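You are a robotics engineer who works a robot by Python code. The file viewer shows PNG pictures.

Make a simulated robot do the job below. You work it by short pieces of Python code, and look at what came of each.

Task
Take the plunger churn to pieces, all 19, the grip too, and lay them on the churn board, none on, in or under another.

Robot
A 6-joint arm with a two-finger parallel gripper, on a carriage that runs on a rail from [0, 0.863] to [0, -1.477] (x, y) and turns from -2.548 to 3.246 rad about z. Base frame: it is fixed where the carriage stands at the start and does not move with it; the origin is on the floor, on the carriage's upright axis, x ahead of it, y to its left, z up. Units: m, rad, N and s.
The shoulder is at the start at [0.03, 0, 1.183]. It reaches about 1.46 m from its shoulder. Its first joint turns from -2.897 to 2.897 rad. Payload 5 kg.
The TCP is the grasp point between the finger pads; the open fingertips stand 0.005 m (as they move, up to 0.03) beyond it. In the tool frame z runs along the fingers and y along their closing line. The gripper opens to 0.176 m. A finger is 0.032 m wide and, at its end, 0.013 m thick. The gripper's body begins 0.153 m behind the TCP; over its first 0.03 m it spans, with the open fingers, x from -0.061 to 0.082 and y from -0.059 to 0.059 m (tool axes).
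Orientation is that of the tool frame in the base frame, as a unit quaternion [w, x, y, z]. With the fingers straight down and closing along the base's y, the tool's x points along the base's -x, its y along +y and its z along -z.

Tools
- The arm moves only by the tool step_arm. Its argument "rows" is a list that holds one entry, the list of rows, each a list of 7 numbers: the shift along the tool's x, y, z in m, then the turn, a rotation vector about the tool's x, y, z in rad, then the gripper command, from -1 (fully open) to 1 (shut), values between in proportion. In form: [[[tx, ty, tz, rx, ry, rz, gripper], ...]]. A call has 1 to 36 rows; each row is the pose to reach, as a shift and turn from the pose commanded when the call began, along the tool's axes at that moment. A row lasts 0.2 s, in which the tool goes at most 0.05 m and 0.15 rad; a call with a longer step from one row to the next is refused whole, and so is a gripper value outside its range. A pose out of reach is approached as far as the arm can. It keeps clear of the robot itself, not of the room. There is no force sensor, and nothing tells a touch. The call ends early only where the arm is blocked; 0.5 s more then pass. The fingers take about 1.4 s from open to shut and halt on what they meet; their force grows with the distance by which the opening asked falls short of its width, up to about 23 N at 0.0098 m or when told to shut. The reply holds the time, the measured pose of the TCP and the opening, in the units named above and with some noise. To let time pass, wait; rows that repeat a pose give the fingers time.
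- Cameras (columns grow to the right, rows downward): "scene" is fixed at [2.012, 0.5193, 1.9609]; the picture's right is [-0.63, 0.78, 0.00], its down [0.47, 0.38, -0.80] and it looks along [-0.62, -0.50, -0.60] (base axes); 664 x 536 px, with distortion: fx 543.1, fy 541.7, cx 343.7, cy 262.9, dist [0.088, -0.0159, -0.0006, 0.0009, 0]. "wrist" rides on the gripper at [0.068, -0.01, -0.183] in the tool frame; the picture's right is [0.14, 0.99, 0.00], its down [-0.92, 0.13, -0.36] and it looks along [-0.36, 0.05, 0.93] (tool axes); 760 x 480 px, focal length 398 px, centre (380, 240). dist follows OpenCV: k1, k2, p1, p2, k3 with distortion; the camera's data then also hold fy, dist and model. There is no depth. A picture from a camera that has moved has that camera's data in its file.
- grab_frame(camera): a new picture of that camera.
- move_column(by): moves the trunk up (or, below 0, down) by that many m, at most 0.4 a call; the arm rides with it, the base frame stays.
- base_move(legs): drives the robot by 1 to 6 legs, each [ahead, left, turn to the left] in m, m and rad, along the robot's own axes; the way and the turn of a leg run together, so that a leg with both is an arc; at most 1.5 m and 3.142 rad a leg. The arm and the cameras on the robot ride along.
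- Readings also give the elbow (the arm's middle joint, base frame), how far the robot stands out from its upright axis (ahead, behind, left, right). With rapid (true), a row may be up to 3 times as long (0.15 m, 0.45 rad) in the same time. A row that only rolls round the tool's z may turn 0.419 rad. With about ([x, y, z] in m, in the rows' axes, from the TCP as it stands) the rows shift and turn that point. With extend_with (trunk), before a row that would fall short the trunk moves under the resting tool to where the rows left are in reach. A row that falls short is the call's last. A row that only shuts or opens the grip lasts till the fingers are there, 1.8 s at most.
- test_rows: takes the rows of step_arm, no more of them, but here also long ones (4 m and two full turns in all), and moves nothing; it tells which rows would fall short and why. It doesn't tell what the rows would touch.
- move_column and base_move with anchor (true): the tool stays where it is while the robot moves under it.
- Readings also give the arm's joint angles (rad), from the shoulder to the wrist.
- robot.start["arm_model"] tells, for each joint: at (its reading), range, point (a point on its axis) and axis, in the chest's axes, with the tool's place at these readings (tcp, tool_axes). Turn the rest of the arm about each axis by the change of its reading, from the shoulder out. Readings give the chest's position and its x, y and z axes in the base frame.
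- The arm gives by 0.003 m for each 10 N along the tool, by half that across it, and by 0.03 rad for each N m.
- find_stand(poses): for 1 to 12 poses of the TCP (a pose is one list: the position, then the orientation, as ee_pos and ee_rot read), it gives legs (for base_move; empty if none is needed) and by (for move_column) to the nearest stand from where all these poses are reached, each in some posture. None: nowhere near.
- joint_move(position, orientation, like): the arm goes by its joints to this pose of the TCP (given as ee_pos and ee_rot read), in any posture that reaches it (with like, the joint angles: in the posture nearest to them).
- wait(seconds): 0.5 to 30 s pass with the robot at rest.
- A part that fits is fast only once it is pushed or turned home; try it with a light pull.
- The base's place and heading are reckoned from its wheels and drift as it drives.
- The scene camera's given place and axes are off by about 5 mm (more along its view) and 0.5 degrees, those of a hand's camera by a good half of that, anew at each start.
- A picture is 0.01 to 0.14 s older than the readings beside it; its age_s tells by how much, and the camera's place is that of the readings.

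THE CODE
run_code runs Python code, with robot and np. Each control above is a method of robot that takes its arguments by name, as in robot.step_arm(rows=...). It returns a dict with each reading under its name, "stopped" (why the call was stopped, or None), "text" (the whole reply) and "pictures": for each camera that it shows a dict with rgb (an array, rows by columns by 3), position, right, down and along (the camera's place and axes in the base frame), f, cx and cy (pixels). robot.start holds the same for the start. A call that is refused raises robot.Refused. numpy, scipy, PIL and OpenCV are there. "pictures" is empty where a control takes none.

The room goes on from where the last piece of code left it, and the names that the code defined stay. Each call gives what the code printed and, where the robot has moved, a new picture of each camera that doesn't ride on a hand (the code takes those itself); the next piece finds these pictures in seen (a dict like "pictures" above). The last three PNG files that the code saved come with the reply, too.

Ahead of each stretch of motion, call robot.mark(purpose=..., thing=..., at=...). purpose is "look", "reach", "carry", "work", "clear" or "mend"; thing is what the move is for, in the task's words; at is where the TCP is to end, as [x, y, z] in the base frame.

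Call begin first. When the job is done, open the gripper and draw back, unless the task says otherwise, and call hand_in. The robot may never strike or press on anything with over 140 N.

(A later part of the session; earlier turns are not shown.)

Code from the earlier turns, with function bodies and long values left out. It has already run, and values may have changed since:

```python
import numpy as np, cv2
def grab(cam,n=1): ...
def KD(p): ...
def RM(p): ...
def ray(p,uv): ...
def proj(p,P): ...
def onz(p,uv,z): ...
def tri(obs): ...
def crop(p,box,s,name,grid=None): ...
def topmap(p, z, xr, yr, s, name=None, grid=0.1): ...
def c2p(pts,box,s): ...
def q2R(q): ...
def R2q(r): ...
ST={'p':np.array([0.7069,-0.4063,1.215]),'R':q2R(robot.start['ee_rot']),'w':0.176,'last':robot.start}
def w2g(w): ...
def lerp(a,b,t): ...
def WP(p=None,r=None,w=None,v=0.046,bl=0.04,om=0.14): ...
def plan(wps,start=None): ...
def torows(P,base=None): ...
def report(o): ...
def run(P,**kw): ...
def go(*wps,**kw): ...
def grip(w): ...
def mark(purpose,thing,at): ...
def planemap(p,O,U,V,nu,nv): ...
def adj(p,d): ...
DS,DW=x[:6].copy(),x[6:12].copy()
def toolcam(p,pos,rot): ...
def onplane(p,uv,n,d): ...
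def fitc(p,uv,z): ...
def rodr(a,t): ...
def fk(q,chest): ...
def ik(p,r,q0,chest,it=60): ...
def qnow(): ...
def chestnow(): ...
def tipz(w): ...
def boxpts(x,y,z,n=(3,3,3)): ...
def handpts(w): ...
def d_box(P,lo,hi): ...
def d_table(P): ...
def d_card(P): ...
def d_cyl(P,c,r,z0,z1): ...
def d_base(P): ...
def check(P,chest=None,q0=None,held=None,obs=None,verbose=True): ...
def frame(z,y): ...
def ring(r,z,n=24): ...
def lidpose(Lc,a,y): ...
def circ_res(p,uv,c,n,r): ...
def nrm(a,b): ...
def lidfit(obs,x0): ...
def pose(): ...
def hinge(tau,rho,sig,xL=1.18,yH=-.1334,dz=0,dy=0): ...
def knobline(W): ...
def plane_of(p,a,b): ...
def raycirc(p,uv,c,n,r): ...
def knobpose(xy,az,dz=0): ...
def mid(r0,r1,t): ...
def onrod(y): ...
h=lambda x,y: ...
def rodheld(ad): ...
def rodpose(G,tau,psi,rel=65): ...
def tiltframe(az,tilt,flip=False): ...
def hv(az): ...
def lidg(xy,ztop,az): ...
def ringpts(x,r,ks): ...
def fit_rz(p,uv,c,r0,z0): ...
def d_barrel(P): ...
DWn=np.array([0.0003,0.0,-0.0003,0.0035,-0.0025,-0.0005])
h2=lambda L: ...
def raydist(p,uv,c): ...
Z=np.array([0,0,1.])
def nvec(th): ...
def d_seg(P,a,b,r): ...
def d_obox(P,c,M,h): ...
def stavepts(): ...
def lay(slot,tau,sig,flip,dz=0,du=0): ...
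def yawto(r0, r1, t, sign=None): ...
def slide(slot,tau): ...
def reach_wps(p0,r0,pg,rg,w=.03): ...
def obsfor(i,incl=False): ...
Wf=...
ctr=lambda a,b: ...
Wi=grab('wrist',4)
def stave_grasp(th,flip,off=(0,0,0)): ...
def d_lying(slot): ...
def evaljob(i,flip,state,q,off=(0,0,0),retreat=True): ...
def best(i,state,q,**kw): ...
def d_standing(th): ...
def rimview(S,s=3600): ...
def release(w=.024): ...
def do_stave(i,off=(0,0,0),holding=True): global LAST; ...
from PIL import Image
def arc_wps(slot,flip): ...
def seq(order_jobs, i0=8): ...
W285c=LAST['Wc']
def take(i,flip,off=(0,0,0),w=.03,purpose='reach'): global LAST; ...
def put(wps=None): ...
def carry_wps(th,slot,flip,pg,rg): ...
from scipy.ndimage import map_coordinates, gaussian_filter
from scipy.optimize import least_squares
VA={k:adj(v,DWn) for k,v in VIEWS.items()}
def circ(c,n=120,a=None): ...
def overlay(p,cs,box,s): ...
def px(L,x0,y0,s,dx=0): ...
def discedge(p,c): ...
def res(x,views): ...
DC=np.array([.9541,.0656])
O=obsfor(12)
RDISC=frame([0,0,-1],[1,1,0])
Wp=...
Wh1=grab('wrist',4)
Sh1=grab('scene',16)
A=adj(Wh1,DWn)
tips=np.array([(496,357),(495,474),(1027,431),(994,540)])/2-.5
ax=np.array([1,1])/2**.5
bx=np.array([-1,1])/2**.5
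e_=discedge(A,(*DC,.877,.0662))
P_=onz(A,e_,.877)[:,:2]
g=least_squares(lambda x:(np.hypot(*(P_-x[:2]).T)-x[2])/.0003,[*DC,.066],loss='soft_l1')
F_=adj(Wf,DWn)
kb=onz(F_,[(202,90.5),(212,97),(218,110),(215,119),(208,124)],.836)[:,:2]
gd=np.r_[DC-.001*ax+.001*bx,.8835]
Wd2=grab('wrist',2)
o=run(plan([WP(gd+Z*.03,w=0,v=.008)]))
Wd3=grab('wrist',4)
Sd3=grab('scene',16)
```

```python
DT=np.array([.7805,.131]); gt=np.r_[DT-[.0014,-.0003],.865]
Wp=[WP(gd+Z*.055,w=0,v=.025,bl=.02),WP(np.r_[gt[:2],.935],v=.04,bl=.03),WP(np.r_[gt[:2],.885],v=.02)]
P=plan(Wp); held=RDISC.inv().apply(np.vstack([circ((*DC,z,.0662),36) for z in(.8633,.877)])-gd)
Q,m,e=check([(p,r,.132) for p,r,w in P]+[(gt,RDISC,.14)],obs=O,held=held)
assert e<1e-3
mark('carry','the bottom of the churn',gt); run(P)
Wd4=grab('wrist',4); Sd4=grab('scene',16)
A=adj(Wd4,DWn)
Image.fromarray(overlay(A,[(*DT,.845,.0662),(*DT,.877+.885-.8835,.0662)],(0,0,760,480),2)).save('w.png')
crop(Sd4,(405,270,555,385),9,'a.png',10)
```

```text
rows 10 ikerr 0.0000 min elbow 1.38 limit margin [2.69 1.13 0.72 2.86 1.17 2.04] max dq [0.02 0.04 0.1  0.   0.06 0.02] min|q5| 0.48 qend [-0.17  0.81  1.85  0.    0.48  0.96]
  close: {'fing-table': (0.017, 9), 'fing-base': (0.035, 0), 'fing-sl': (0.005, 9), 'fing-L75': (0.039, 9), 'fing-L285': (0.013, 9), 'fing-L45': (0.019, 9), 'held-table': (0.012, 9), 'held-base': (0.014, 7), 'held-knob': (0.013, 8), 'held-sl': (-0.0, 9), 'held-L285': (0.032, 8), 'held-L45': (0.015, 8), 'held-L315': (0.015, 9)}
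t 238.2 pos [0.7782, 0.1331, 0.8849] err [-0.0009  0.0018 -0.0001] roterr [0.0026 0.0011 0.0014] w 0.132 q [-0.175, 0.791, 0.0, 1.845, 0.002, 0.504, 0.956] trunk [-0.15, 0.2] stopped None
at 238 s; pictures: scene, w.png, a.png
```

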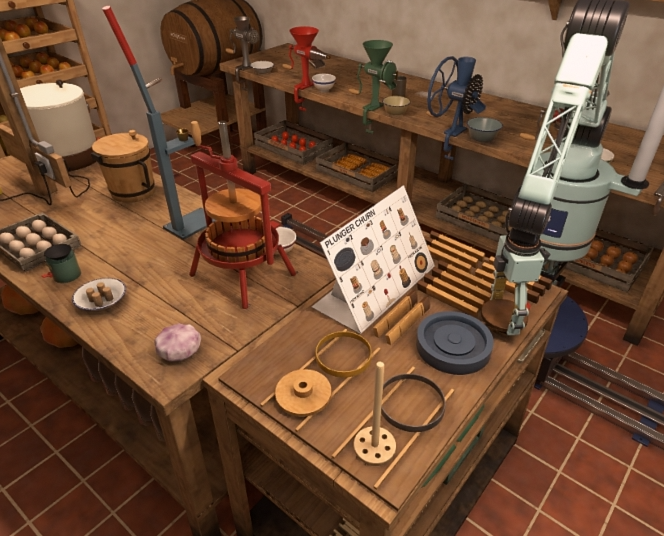

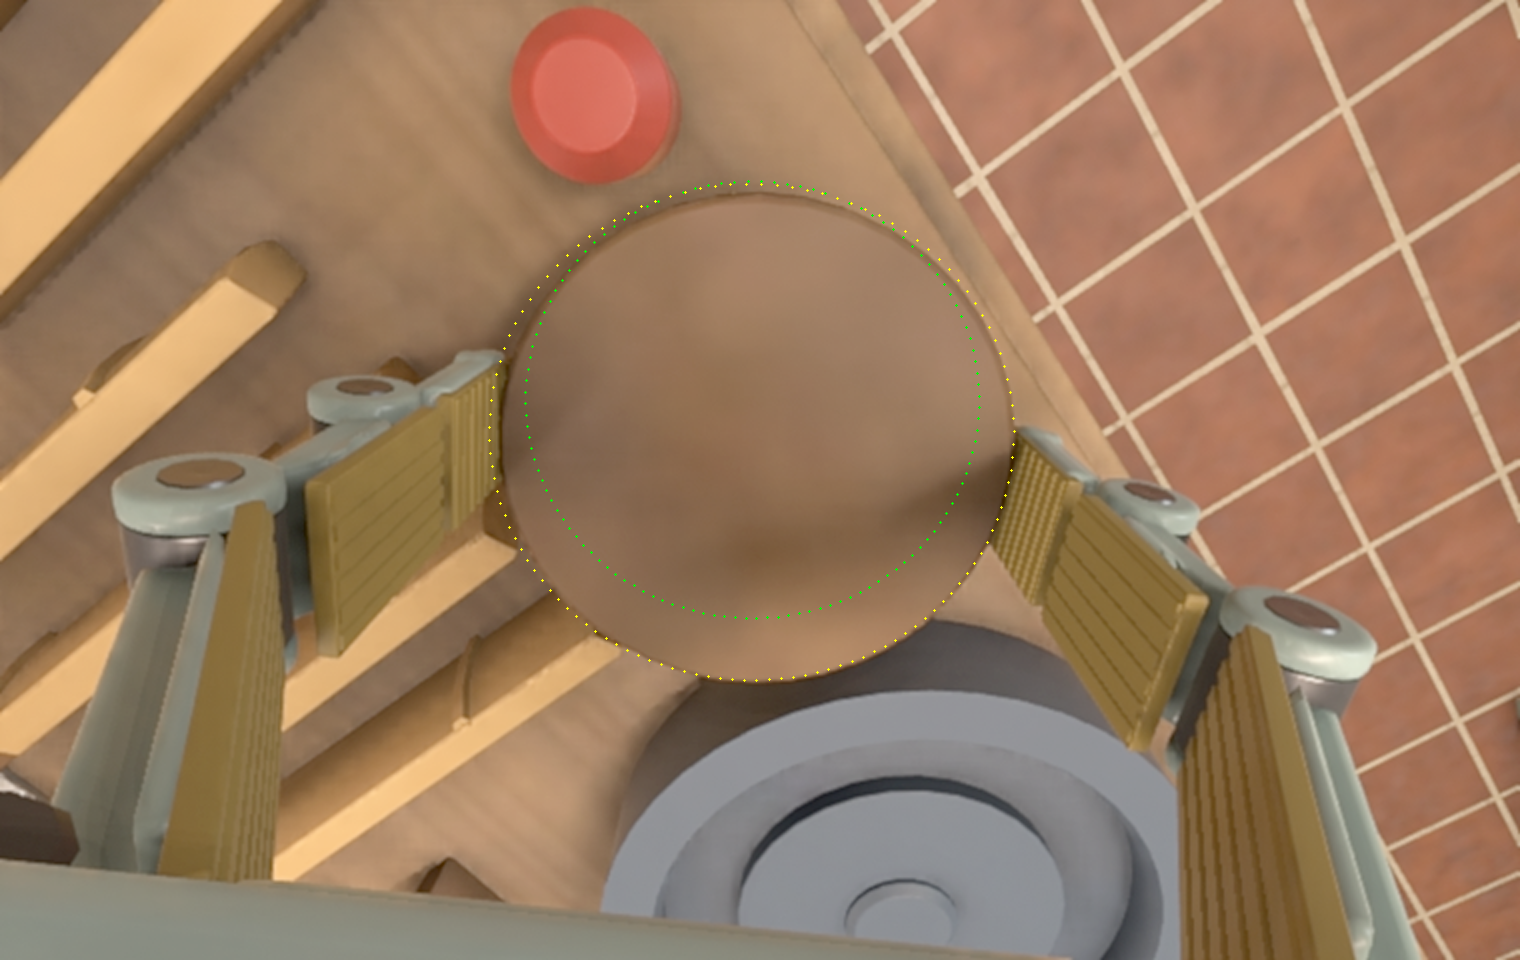

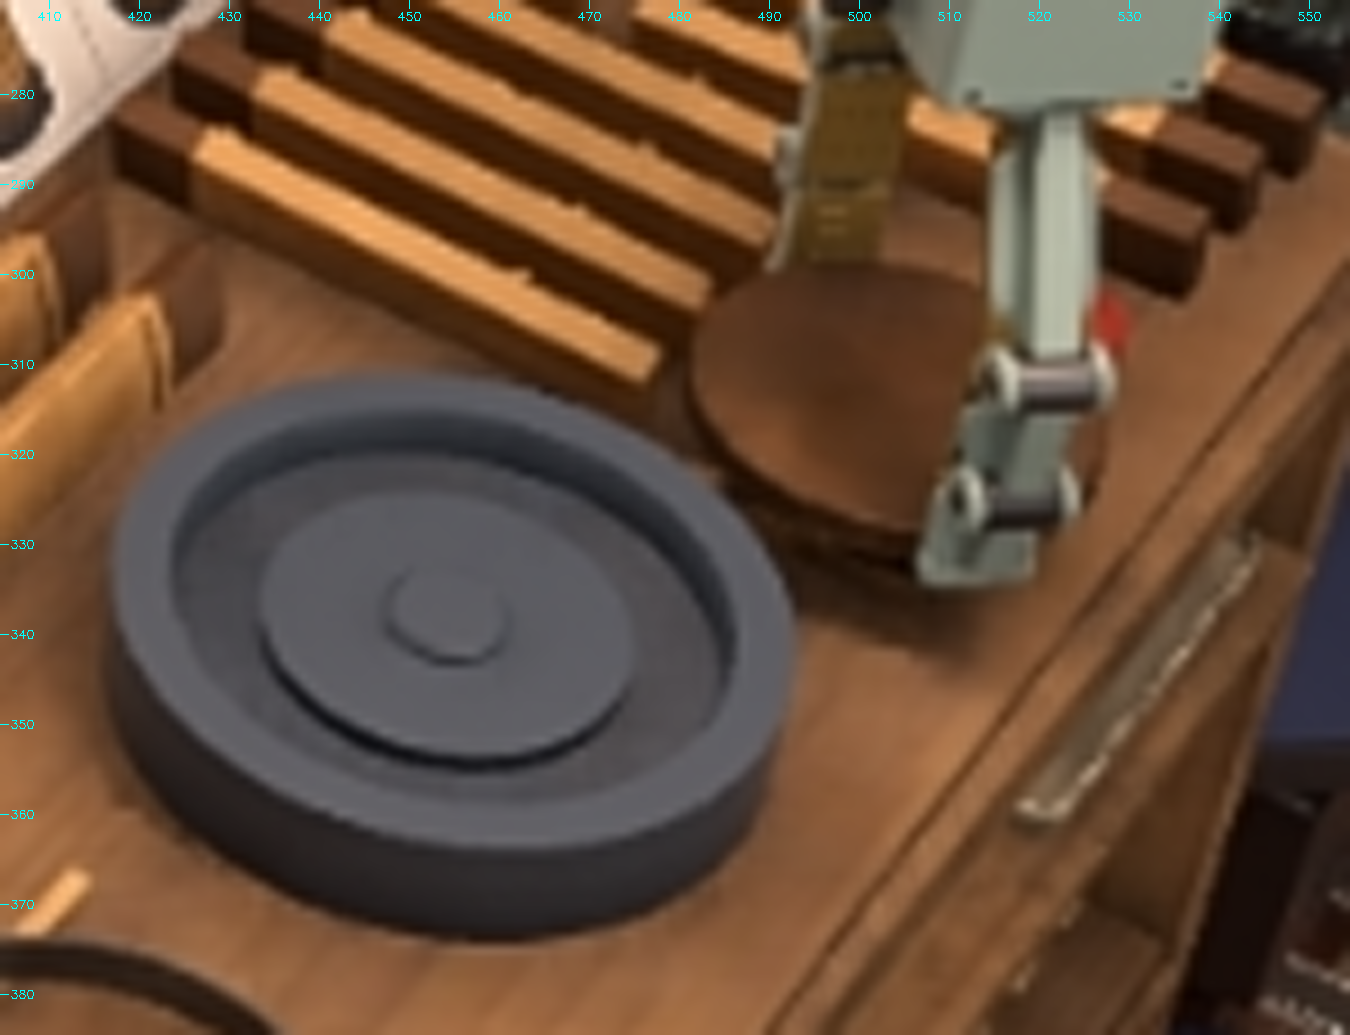

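```python
gt=gt+[0,-.001,0]
mark('carry','the bottom of the churn',gt); o=run(plan([WP(gt,w=0,v=.008)]))
Wd5=grab('wrist',4); Sd5=grab('scene',16)
Image.fromarray(np.vstack([Wd4['rgb'],Wd5['rgb']])).resize((1064,1344),Image.BICUBIC).save('w.png')
crop(Sd5,(460,280,555,360),12,'a.png',10)
```

```text
t 239.4 pos [0.7799, 0.1294, 0.863] err [ 0.0008 -0.0009 -0.002 ] roterr [0.0026 0.0011 0.0014] w 0.132 q [-0.171, 0.817, 0.0, 1.847, 0.002, 0.476, 0.953] trunk [-0.15, 0.2] stopped None
at 239 s; pictures: scene, w.png, a.png
```

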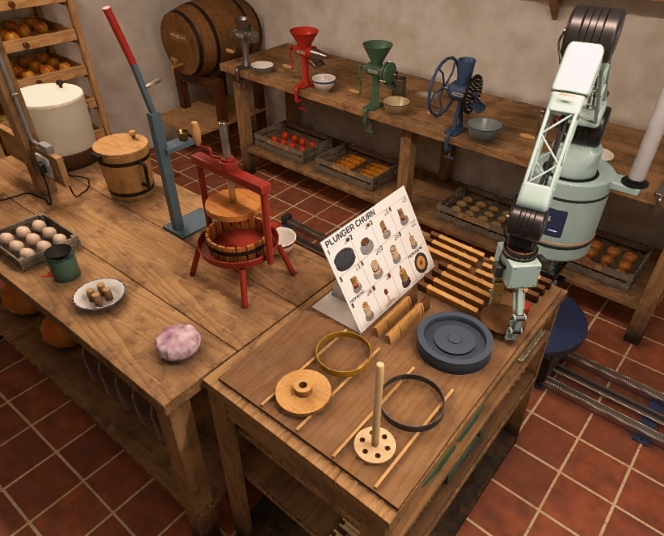

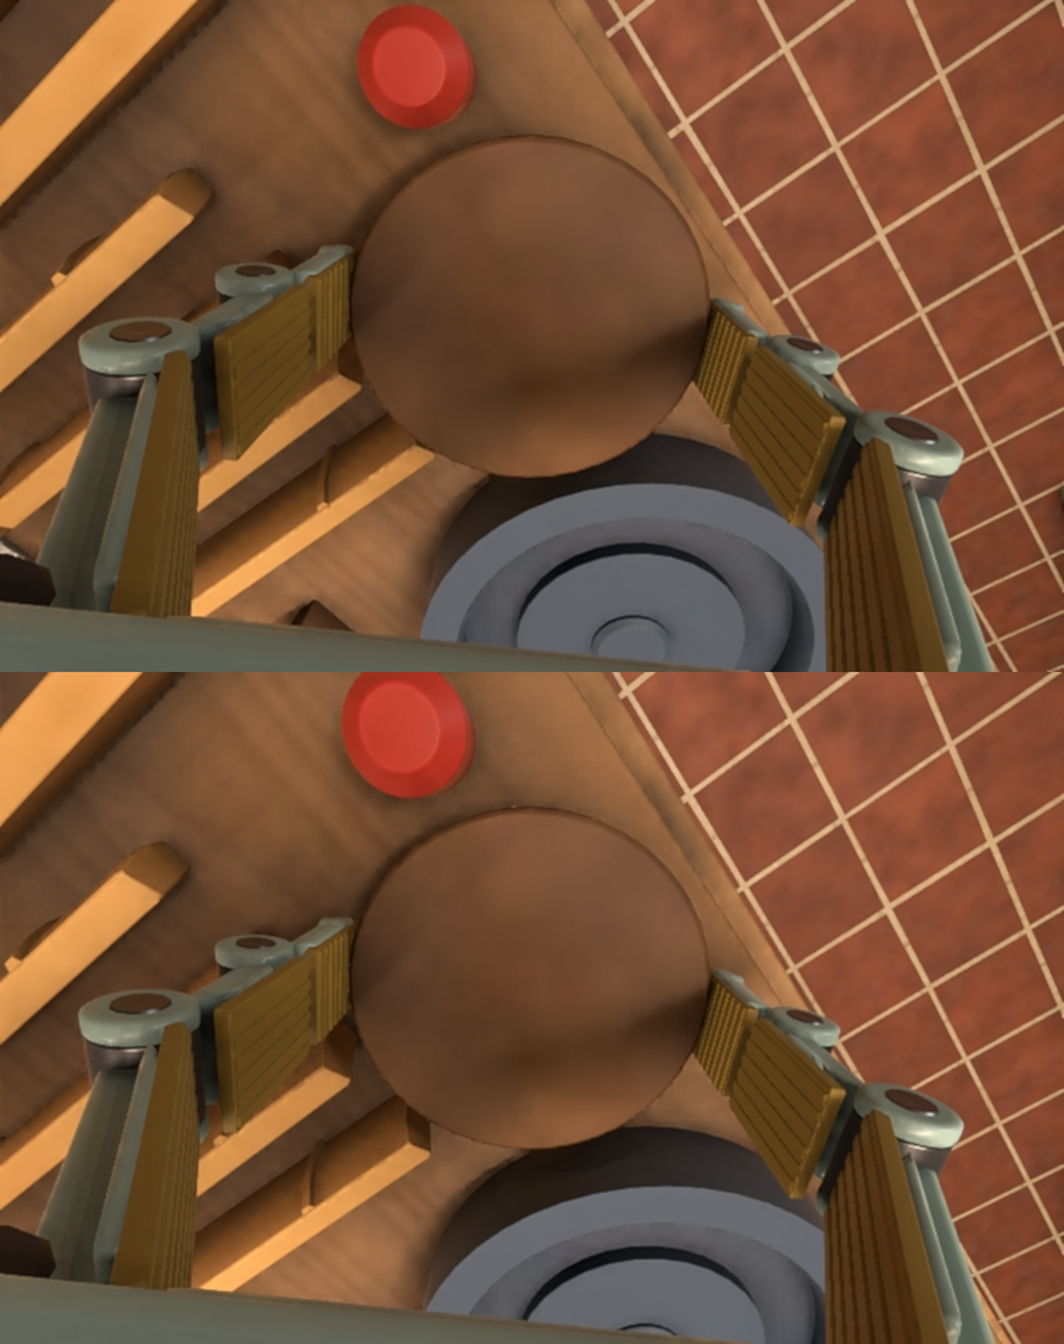

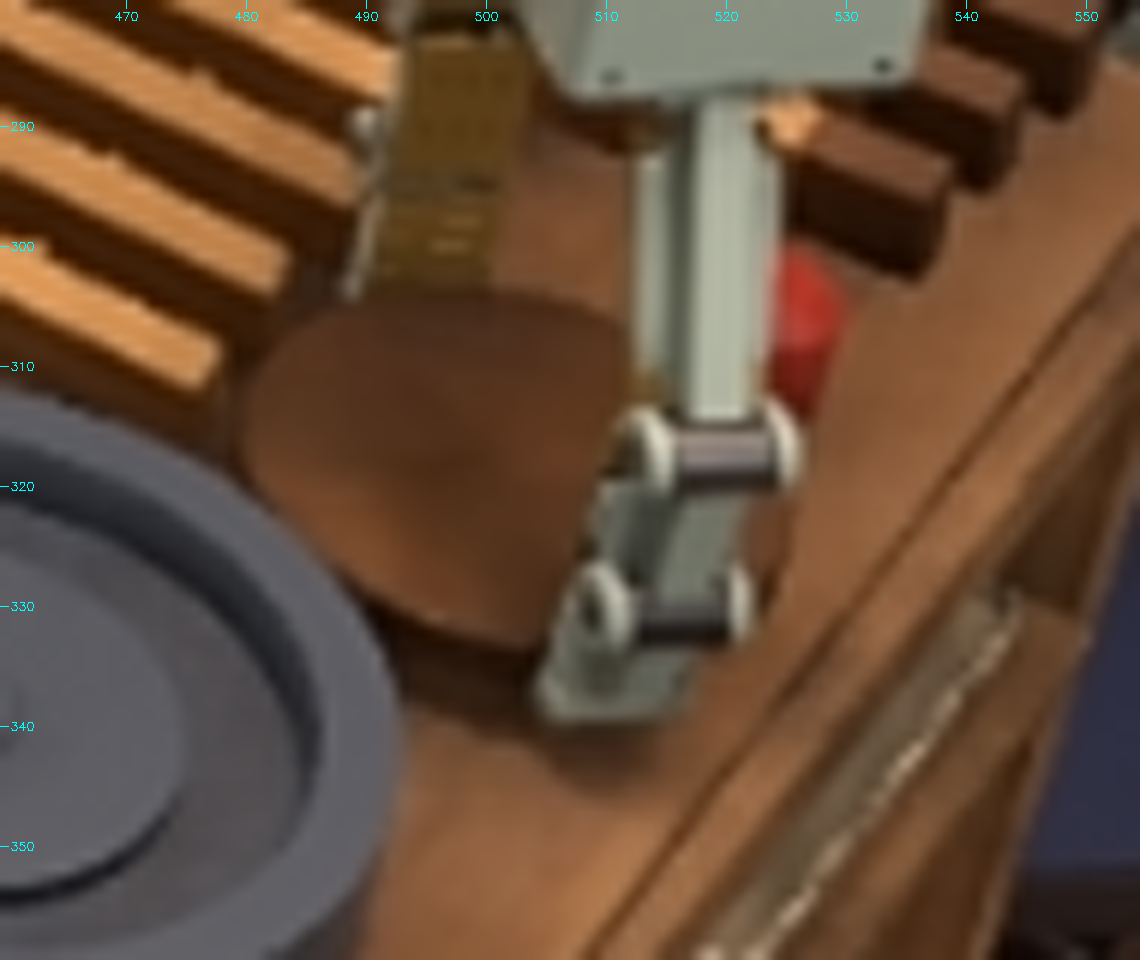

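```python
obs_=[(VA['W45c'],(256.5,270)),(VA['W315c'],(427.8,162.2)),(adj(W285c,DWn),(603,192.8)),(F_,(324.5,170.5))]
def tri2(L):
    A_=np.zeros((3,3));b_=np.zeros(3)
    for p,uv in L:
        d=ray(p,uv)[0];d/=np.linalg.norm(d);M=np.eye(3)-np.outer(d,d);A_+=M;b_+=M@p['position']
    X=np.linalg.solve(A_,b_);return X.round(4),[np.linalg.norm(proj(p,X)[0]-uv).round(1) for p,uv in L]
print(tri2(obs_))
print(tri2([(VA['W315c'],(277,136.5)),(adj(W285c,DWn),(424.5,163)),(F_,(250.5,179.5))]))
print([round(robot.grab_frame(camera='wrist')['pictures']['wrist']['position'][2],4) for _ in range(4)], Wd5['position'][2]-Wd2['position'][2])
```

```text
(array([0.8185, 0.0666, 0.847 ]), [np.float64(0.3), np.float64(1.0), np.float64(1.7), np.float64(0.6)])
(array([0.7309, 0.0657, 0.8485]), [np.float64(1.7), np.float64(2.0), np.float64(1.4)])
[np.float64(1.0475), np.float64(1.0475), np.float64(1.0475), np.float64(1.0475)] -0.02079999999999993
at 239 s; pictures: none, as the robot has not moved
```

```python
end=np.array([.76,.06,1.17])
Wp=[WP(gt+Z*.05,v=.025,bl=.02),WP(np.r_[gt[:2],.99],w=.16,bl=.05),WP(end,w=.176)]
Q,m,e=check(plan(Wp,(ST['p'],ST['R'],.141)),obs=O); assert e<1e-3
mark('clear','the bottom of the churn',end); grip(.141); run(plan(Wp))
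Wz=grab('wrist',6); Sz=grab('scene',24)
crop(Wz,(0,0,760,480),2,'w.png'); crop(Sz,(200,170,580,520),4,'a.png')
```

```text
rows 9 ikerr 0.0000 min elbow 1.75 limit margin [2.69 1.24 0.72 2.86 1.07 2.04] max dq [0.02 0.05 0.02 0.   0.07 0.02] min|q5| 0.48 qend [-0.08  0.46  1.75  0.    0.94  0.87]
  close: {'fing-table': (0.031, 0), 'fing-sl': (0.019, 0), 'fing-L285': (0.011, 0), 'fing-L45': (0.021, 0)}
t 240.2 pos [0.7799, 0.1294, 0.8632] err [ 0.0008 -0.0009 -0.0018] roterr [0.0026 0.0011 0.0014] w 0.1415 q [-0.171, 0.817, 0.0, 1.847, 0.002, 0.476, 0.955] trunk [-0.15, 0.2] stopped None
t 242.5 pos [0.7608, 0.0612, 1.1689] err [ 0.0008  0.0012 -0.0011] roterr [ 0.004 -0.006  0.004] w 0.174 q [-0.082, 0.456, 0.0, 1.752, 0.003, 0.927, 0.862] trunk [-0.15, 0.2] stopped None
at 242 s; pictures: scene, w.png, a.png
```

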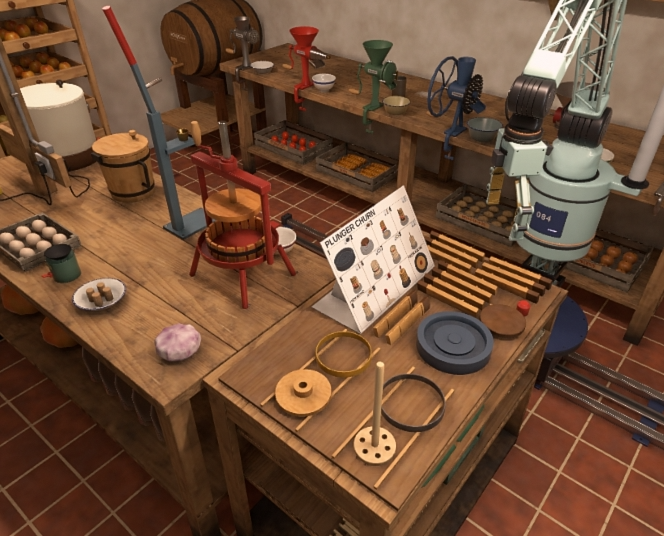

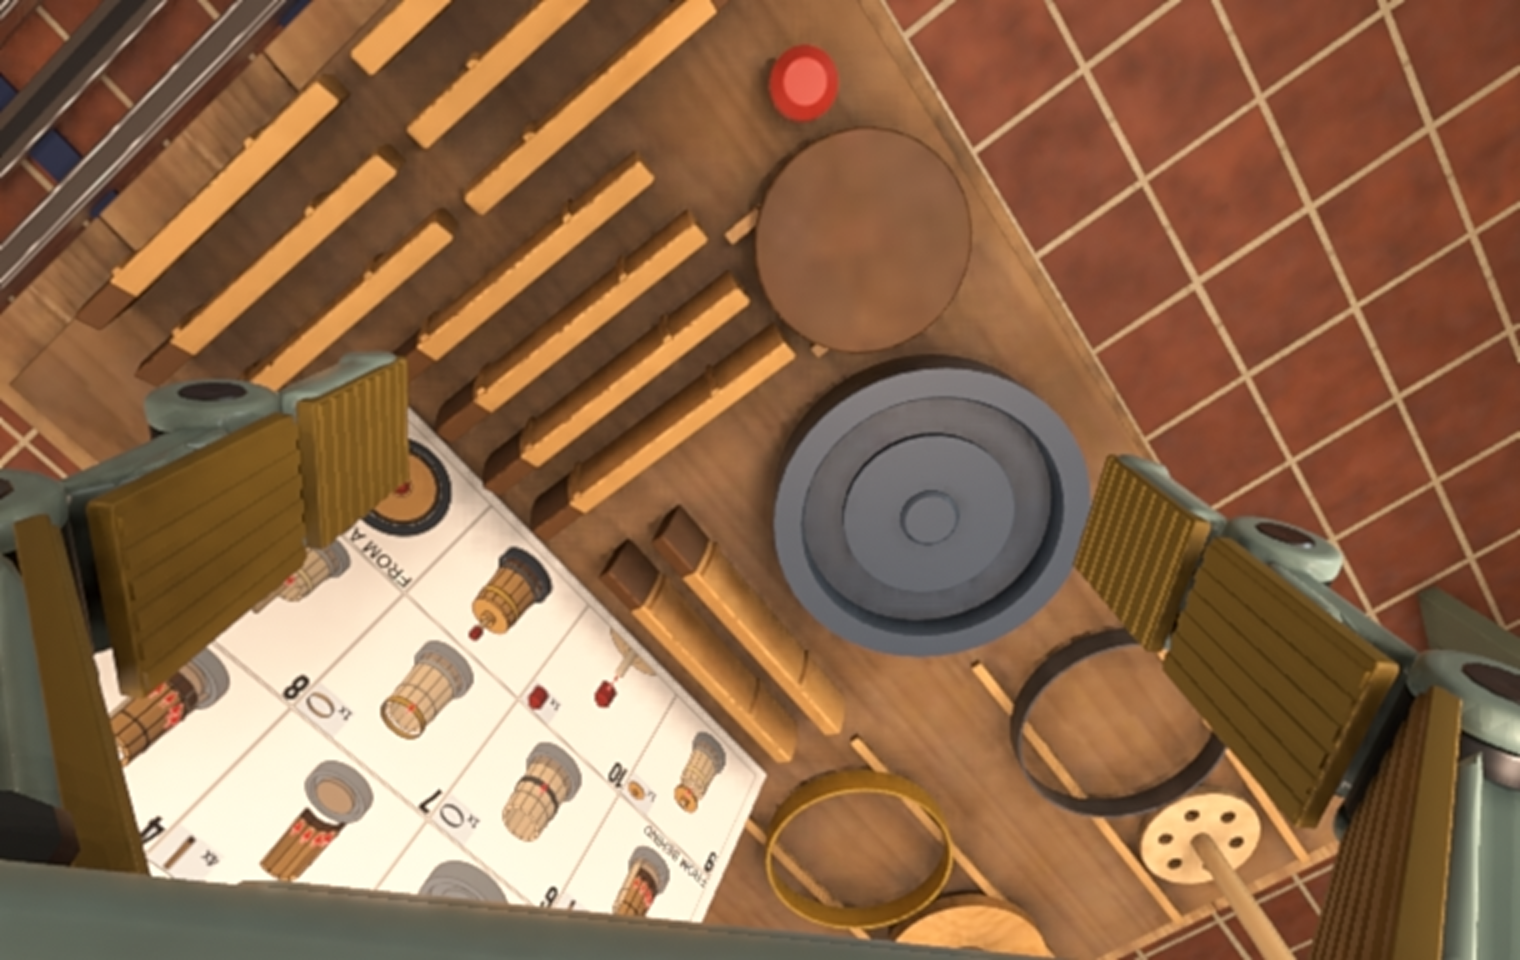

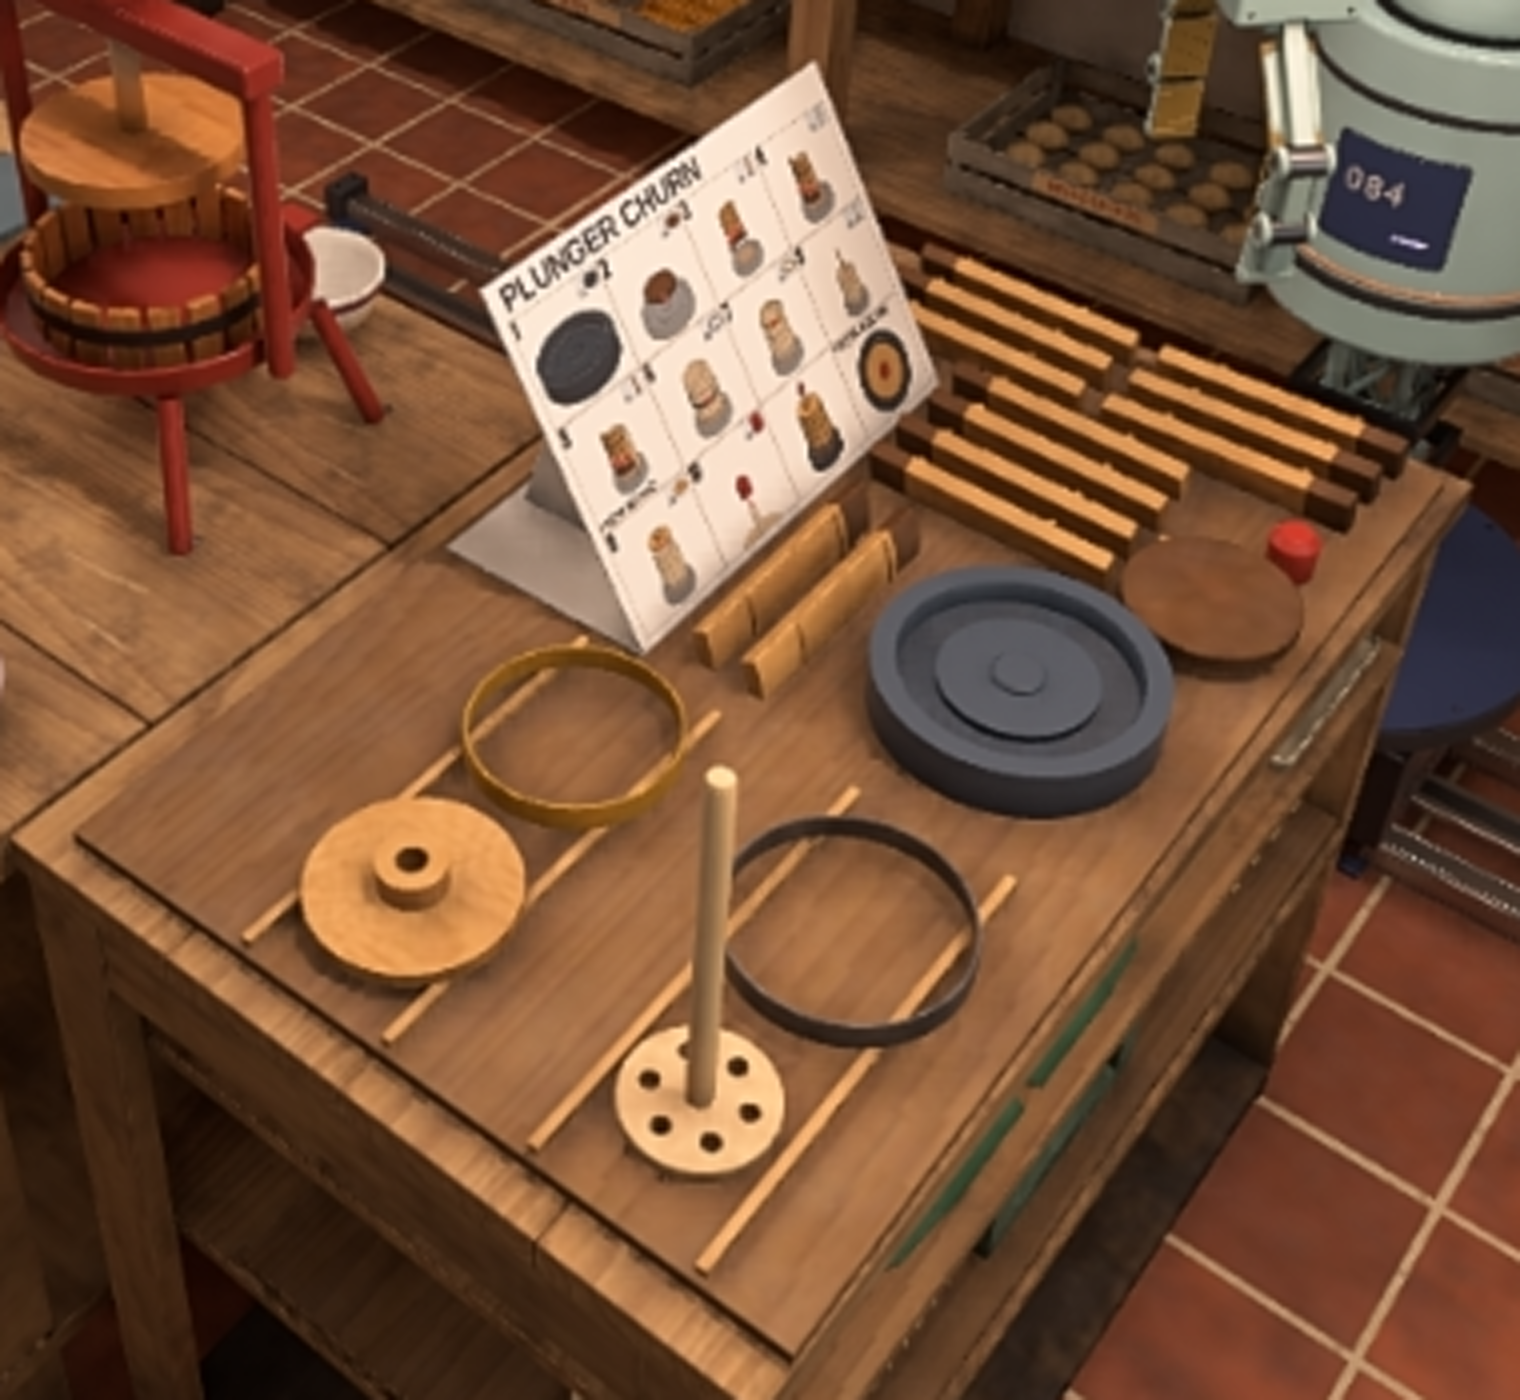

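```python
topmap(adj(Wz,DWn),.833,(.46,1.12),(-.42,.26),1900,'w.png',grid=.1)
a0=robot.start['pictures']['scene']['rgb'].astype(float); a1=Sz['rgb'].astype(float)
g_=np.median(a1[:,:190]+1,axis=(0,1))/np.median(a0[:,:190]+1,axis=(0,1))
d_=gaussian_filter(np.abs(a1-a0*g_).mean(2),.8)
Image.fromarray(np.hstack([a0.astype(np.uint8),np.repeat(np.clip(d_*6,0,255).astype(np.uint8)[...,None],3,2)])).save('a.png')
topmap(adj(Sz,DS),.855,(1.03,1.5),(-.4,.24),1900,'b.png',grid=.1);
```

```text
at 242 s; pictures: w.png, a.png, b.png
```

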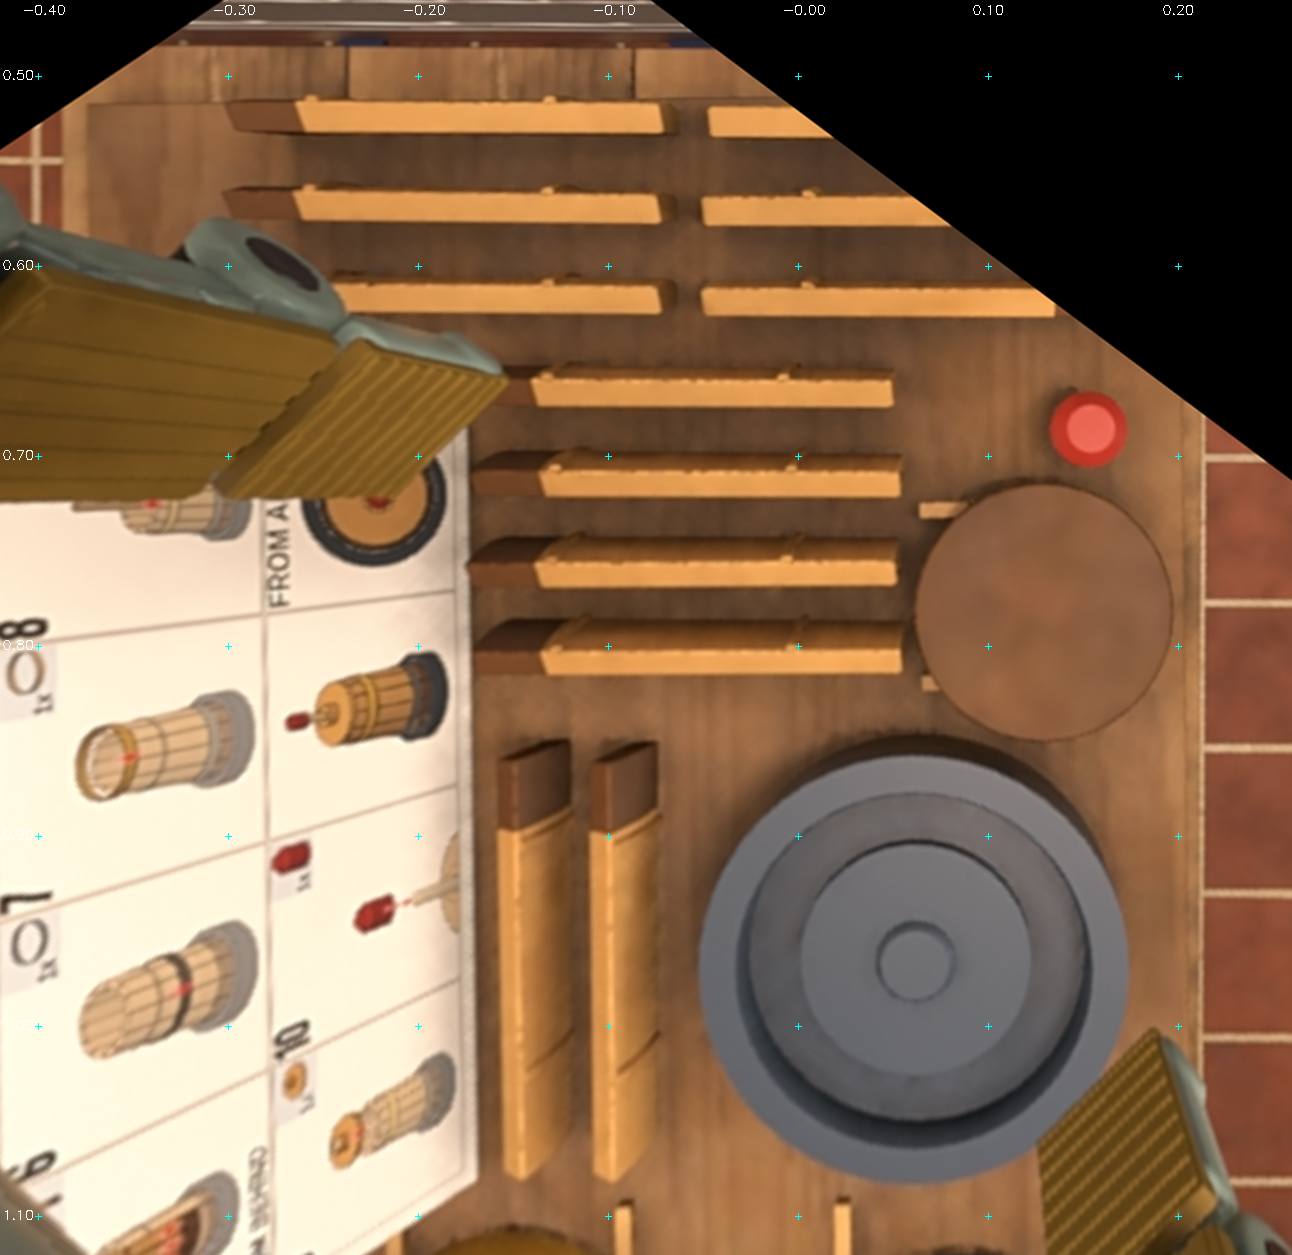

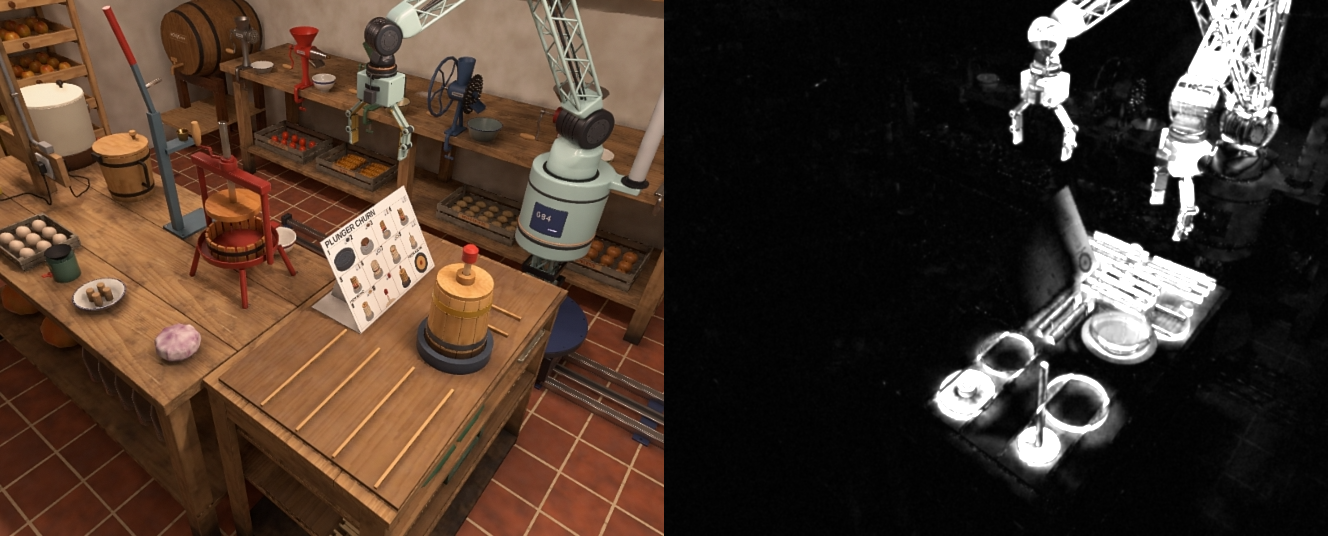

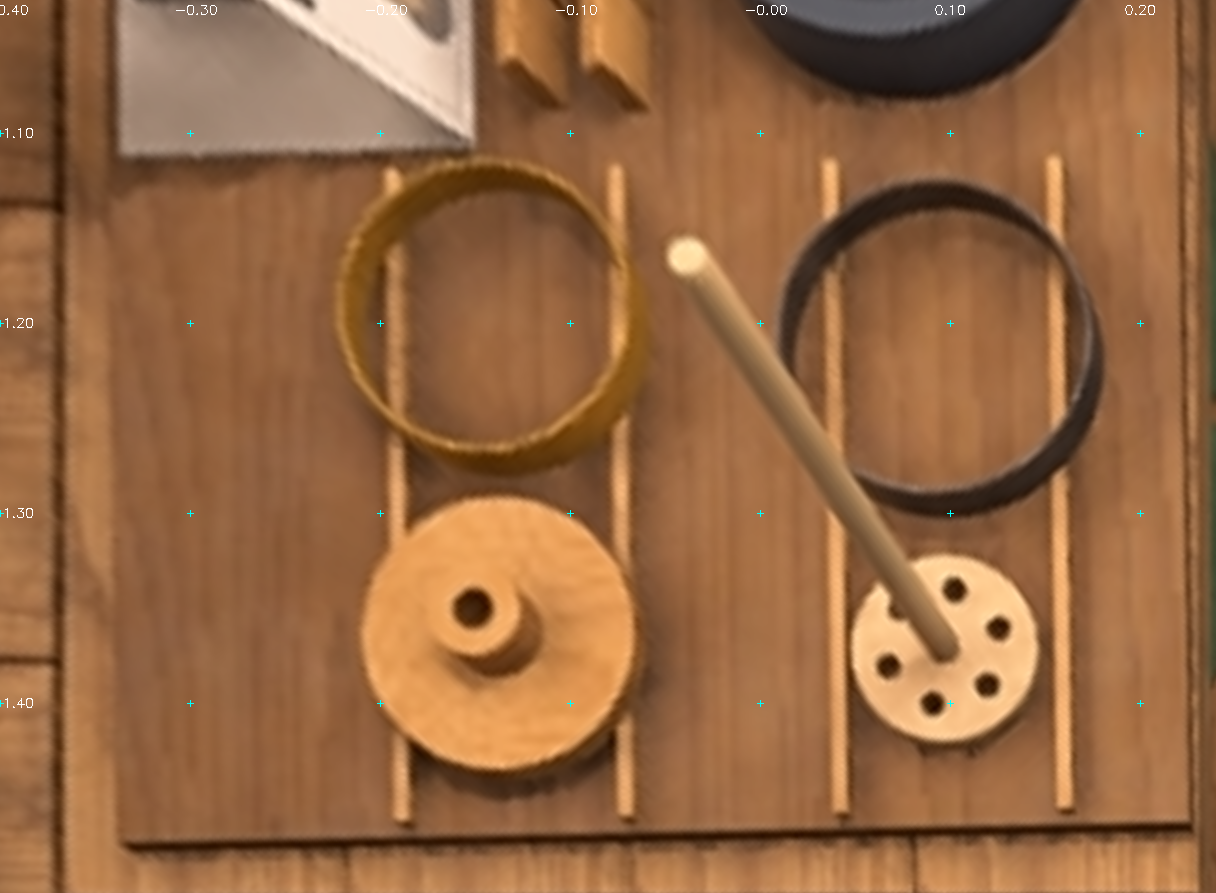

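Request:
hand_in()

```text
Handed in.
```

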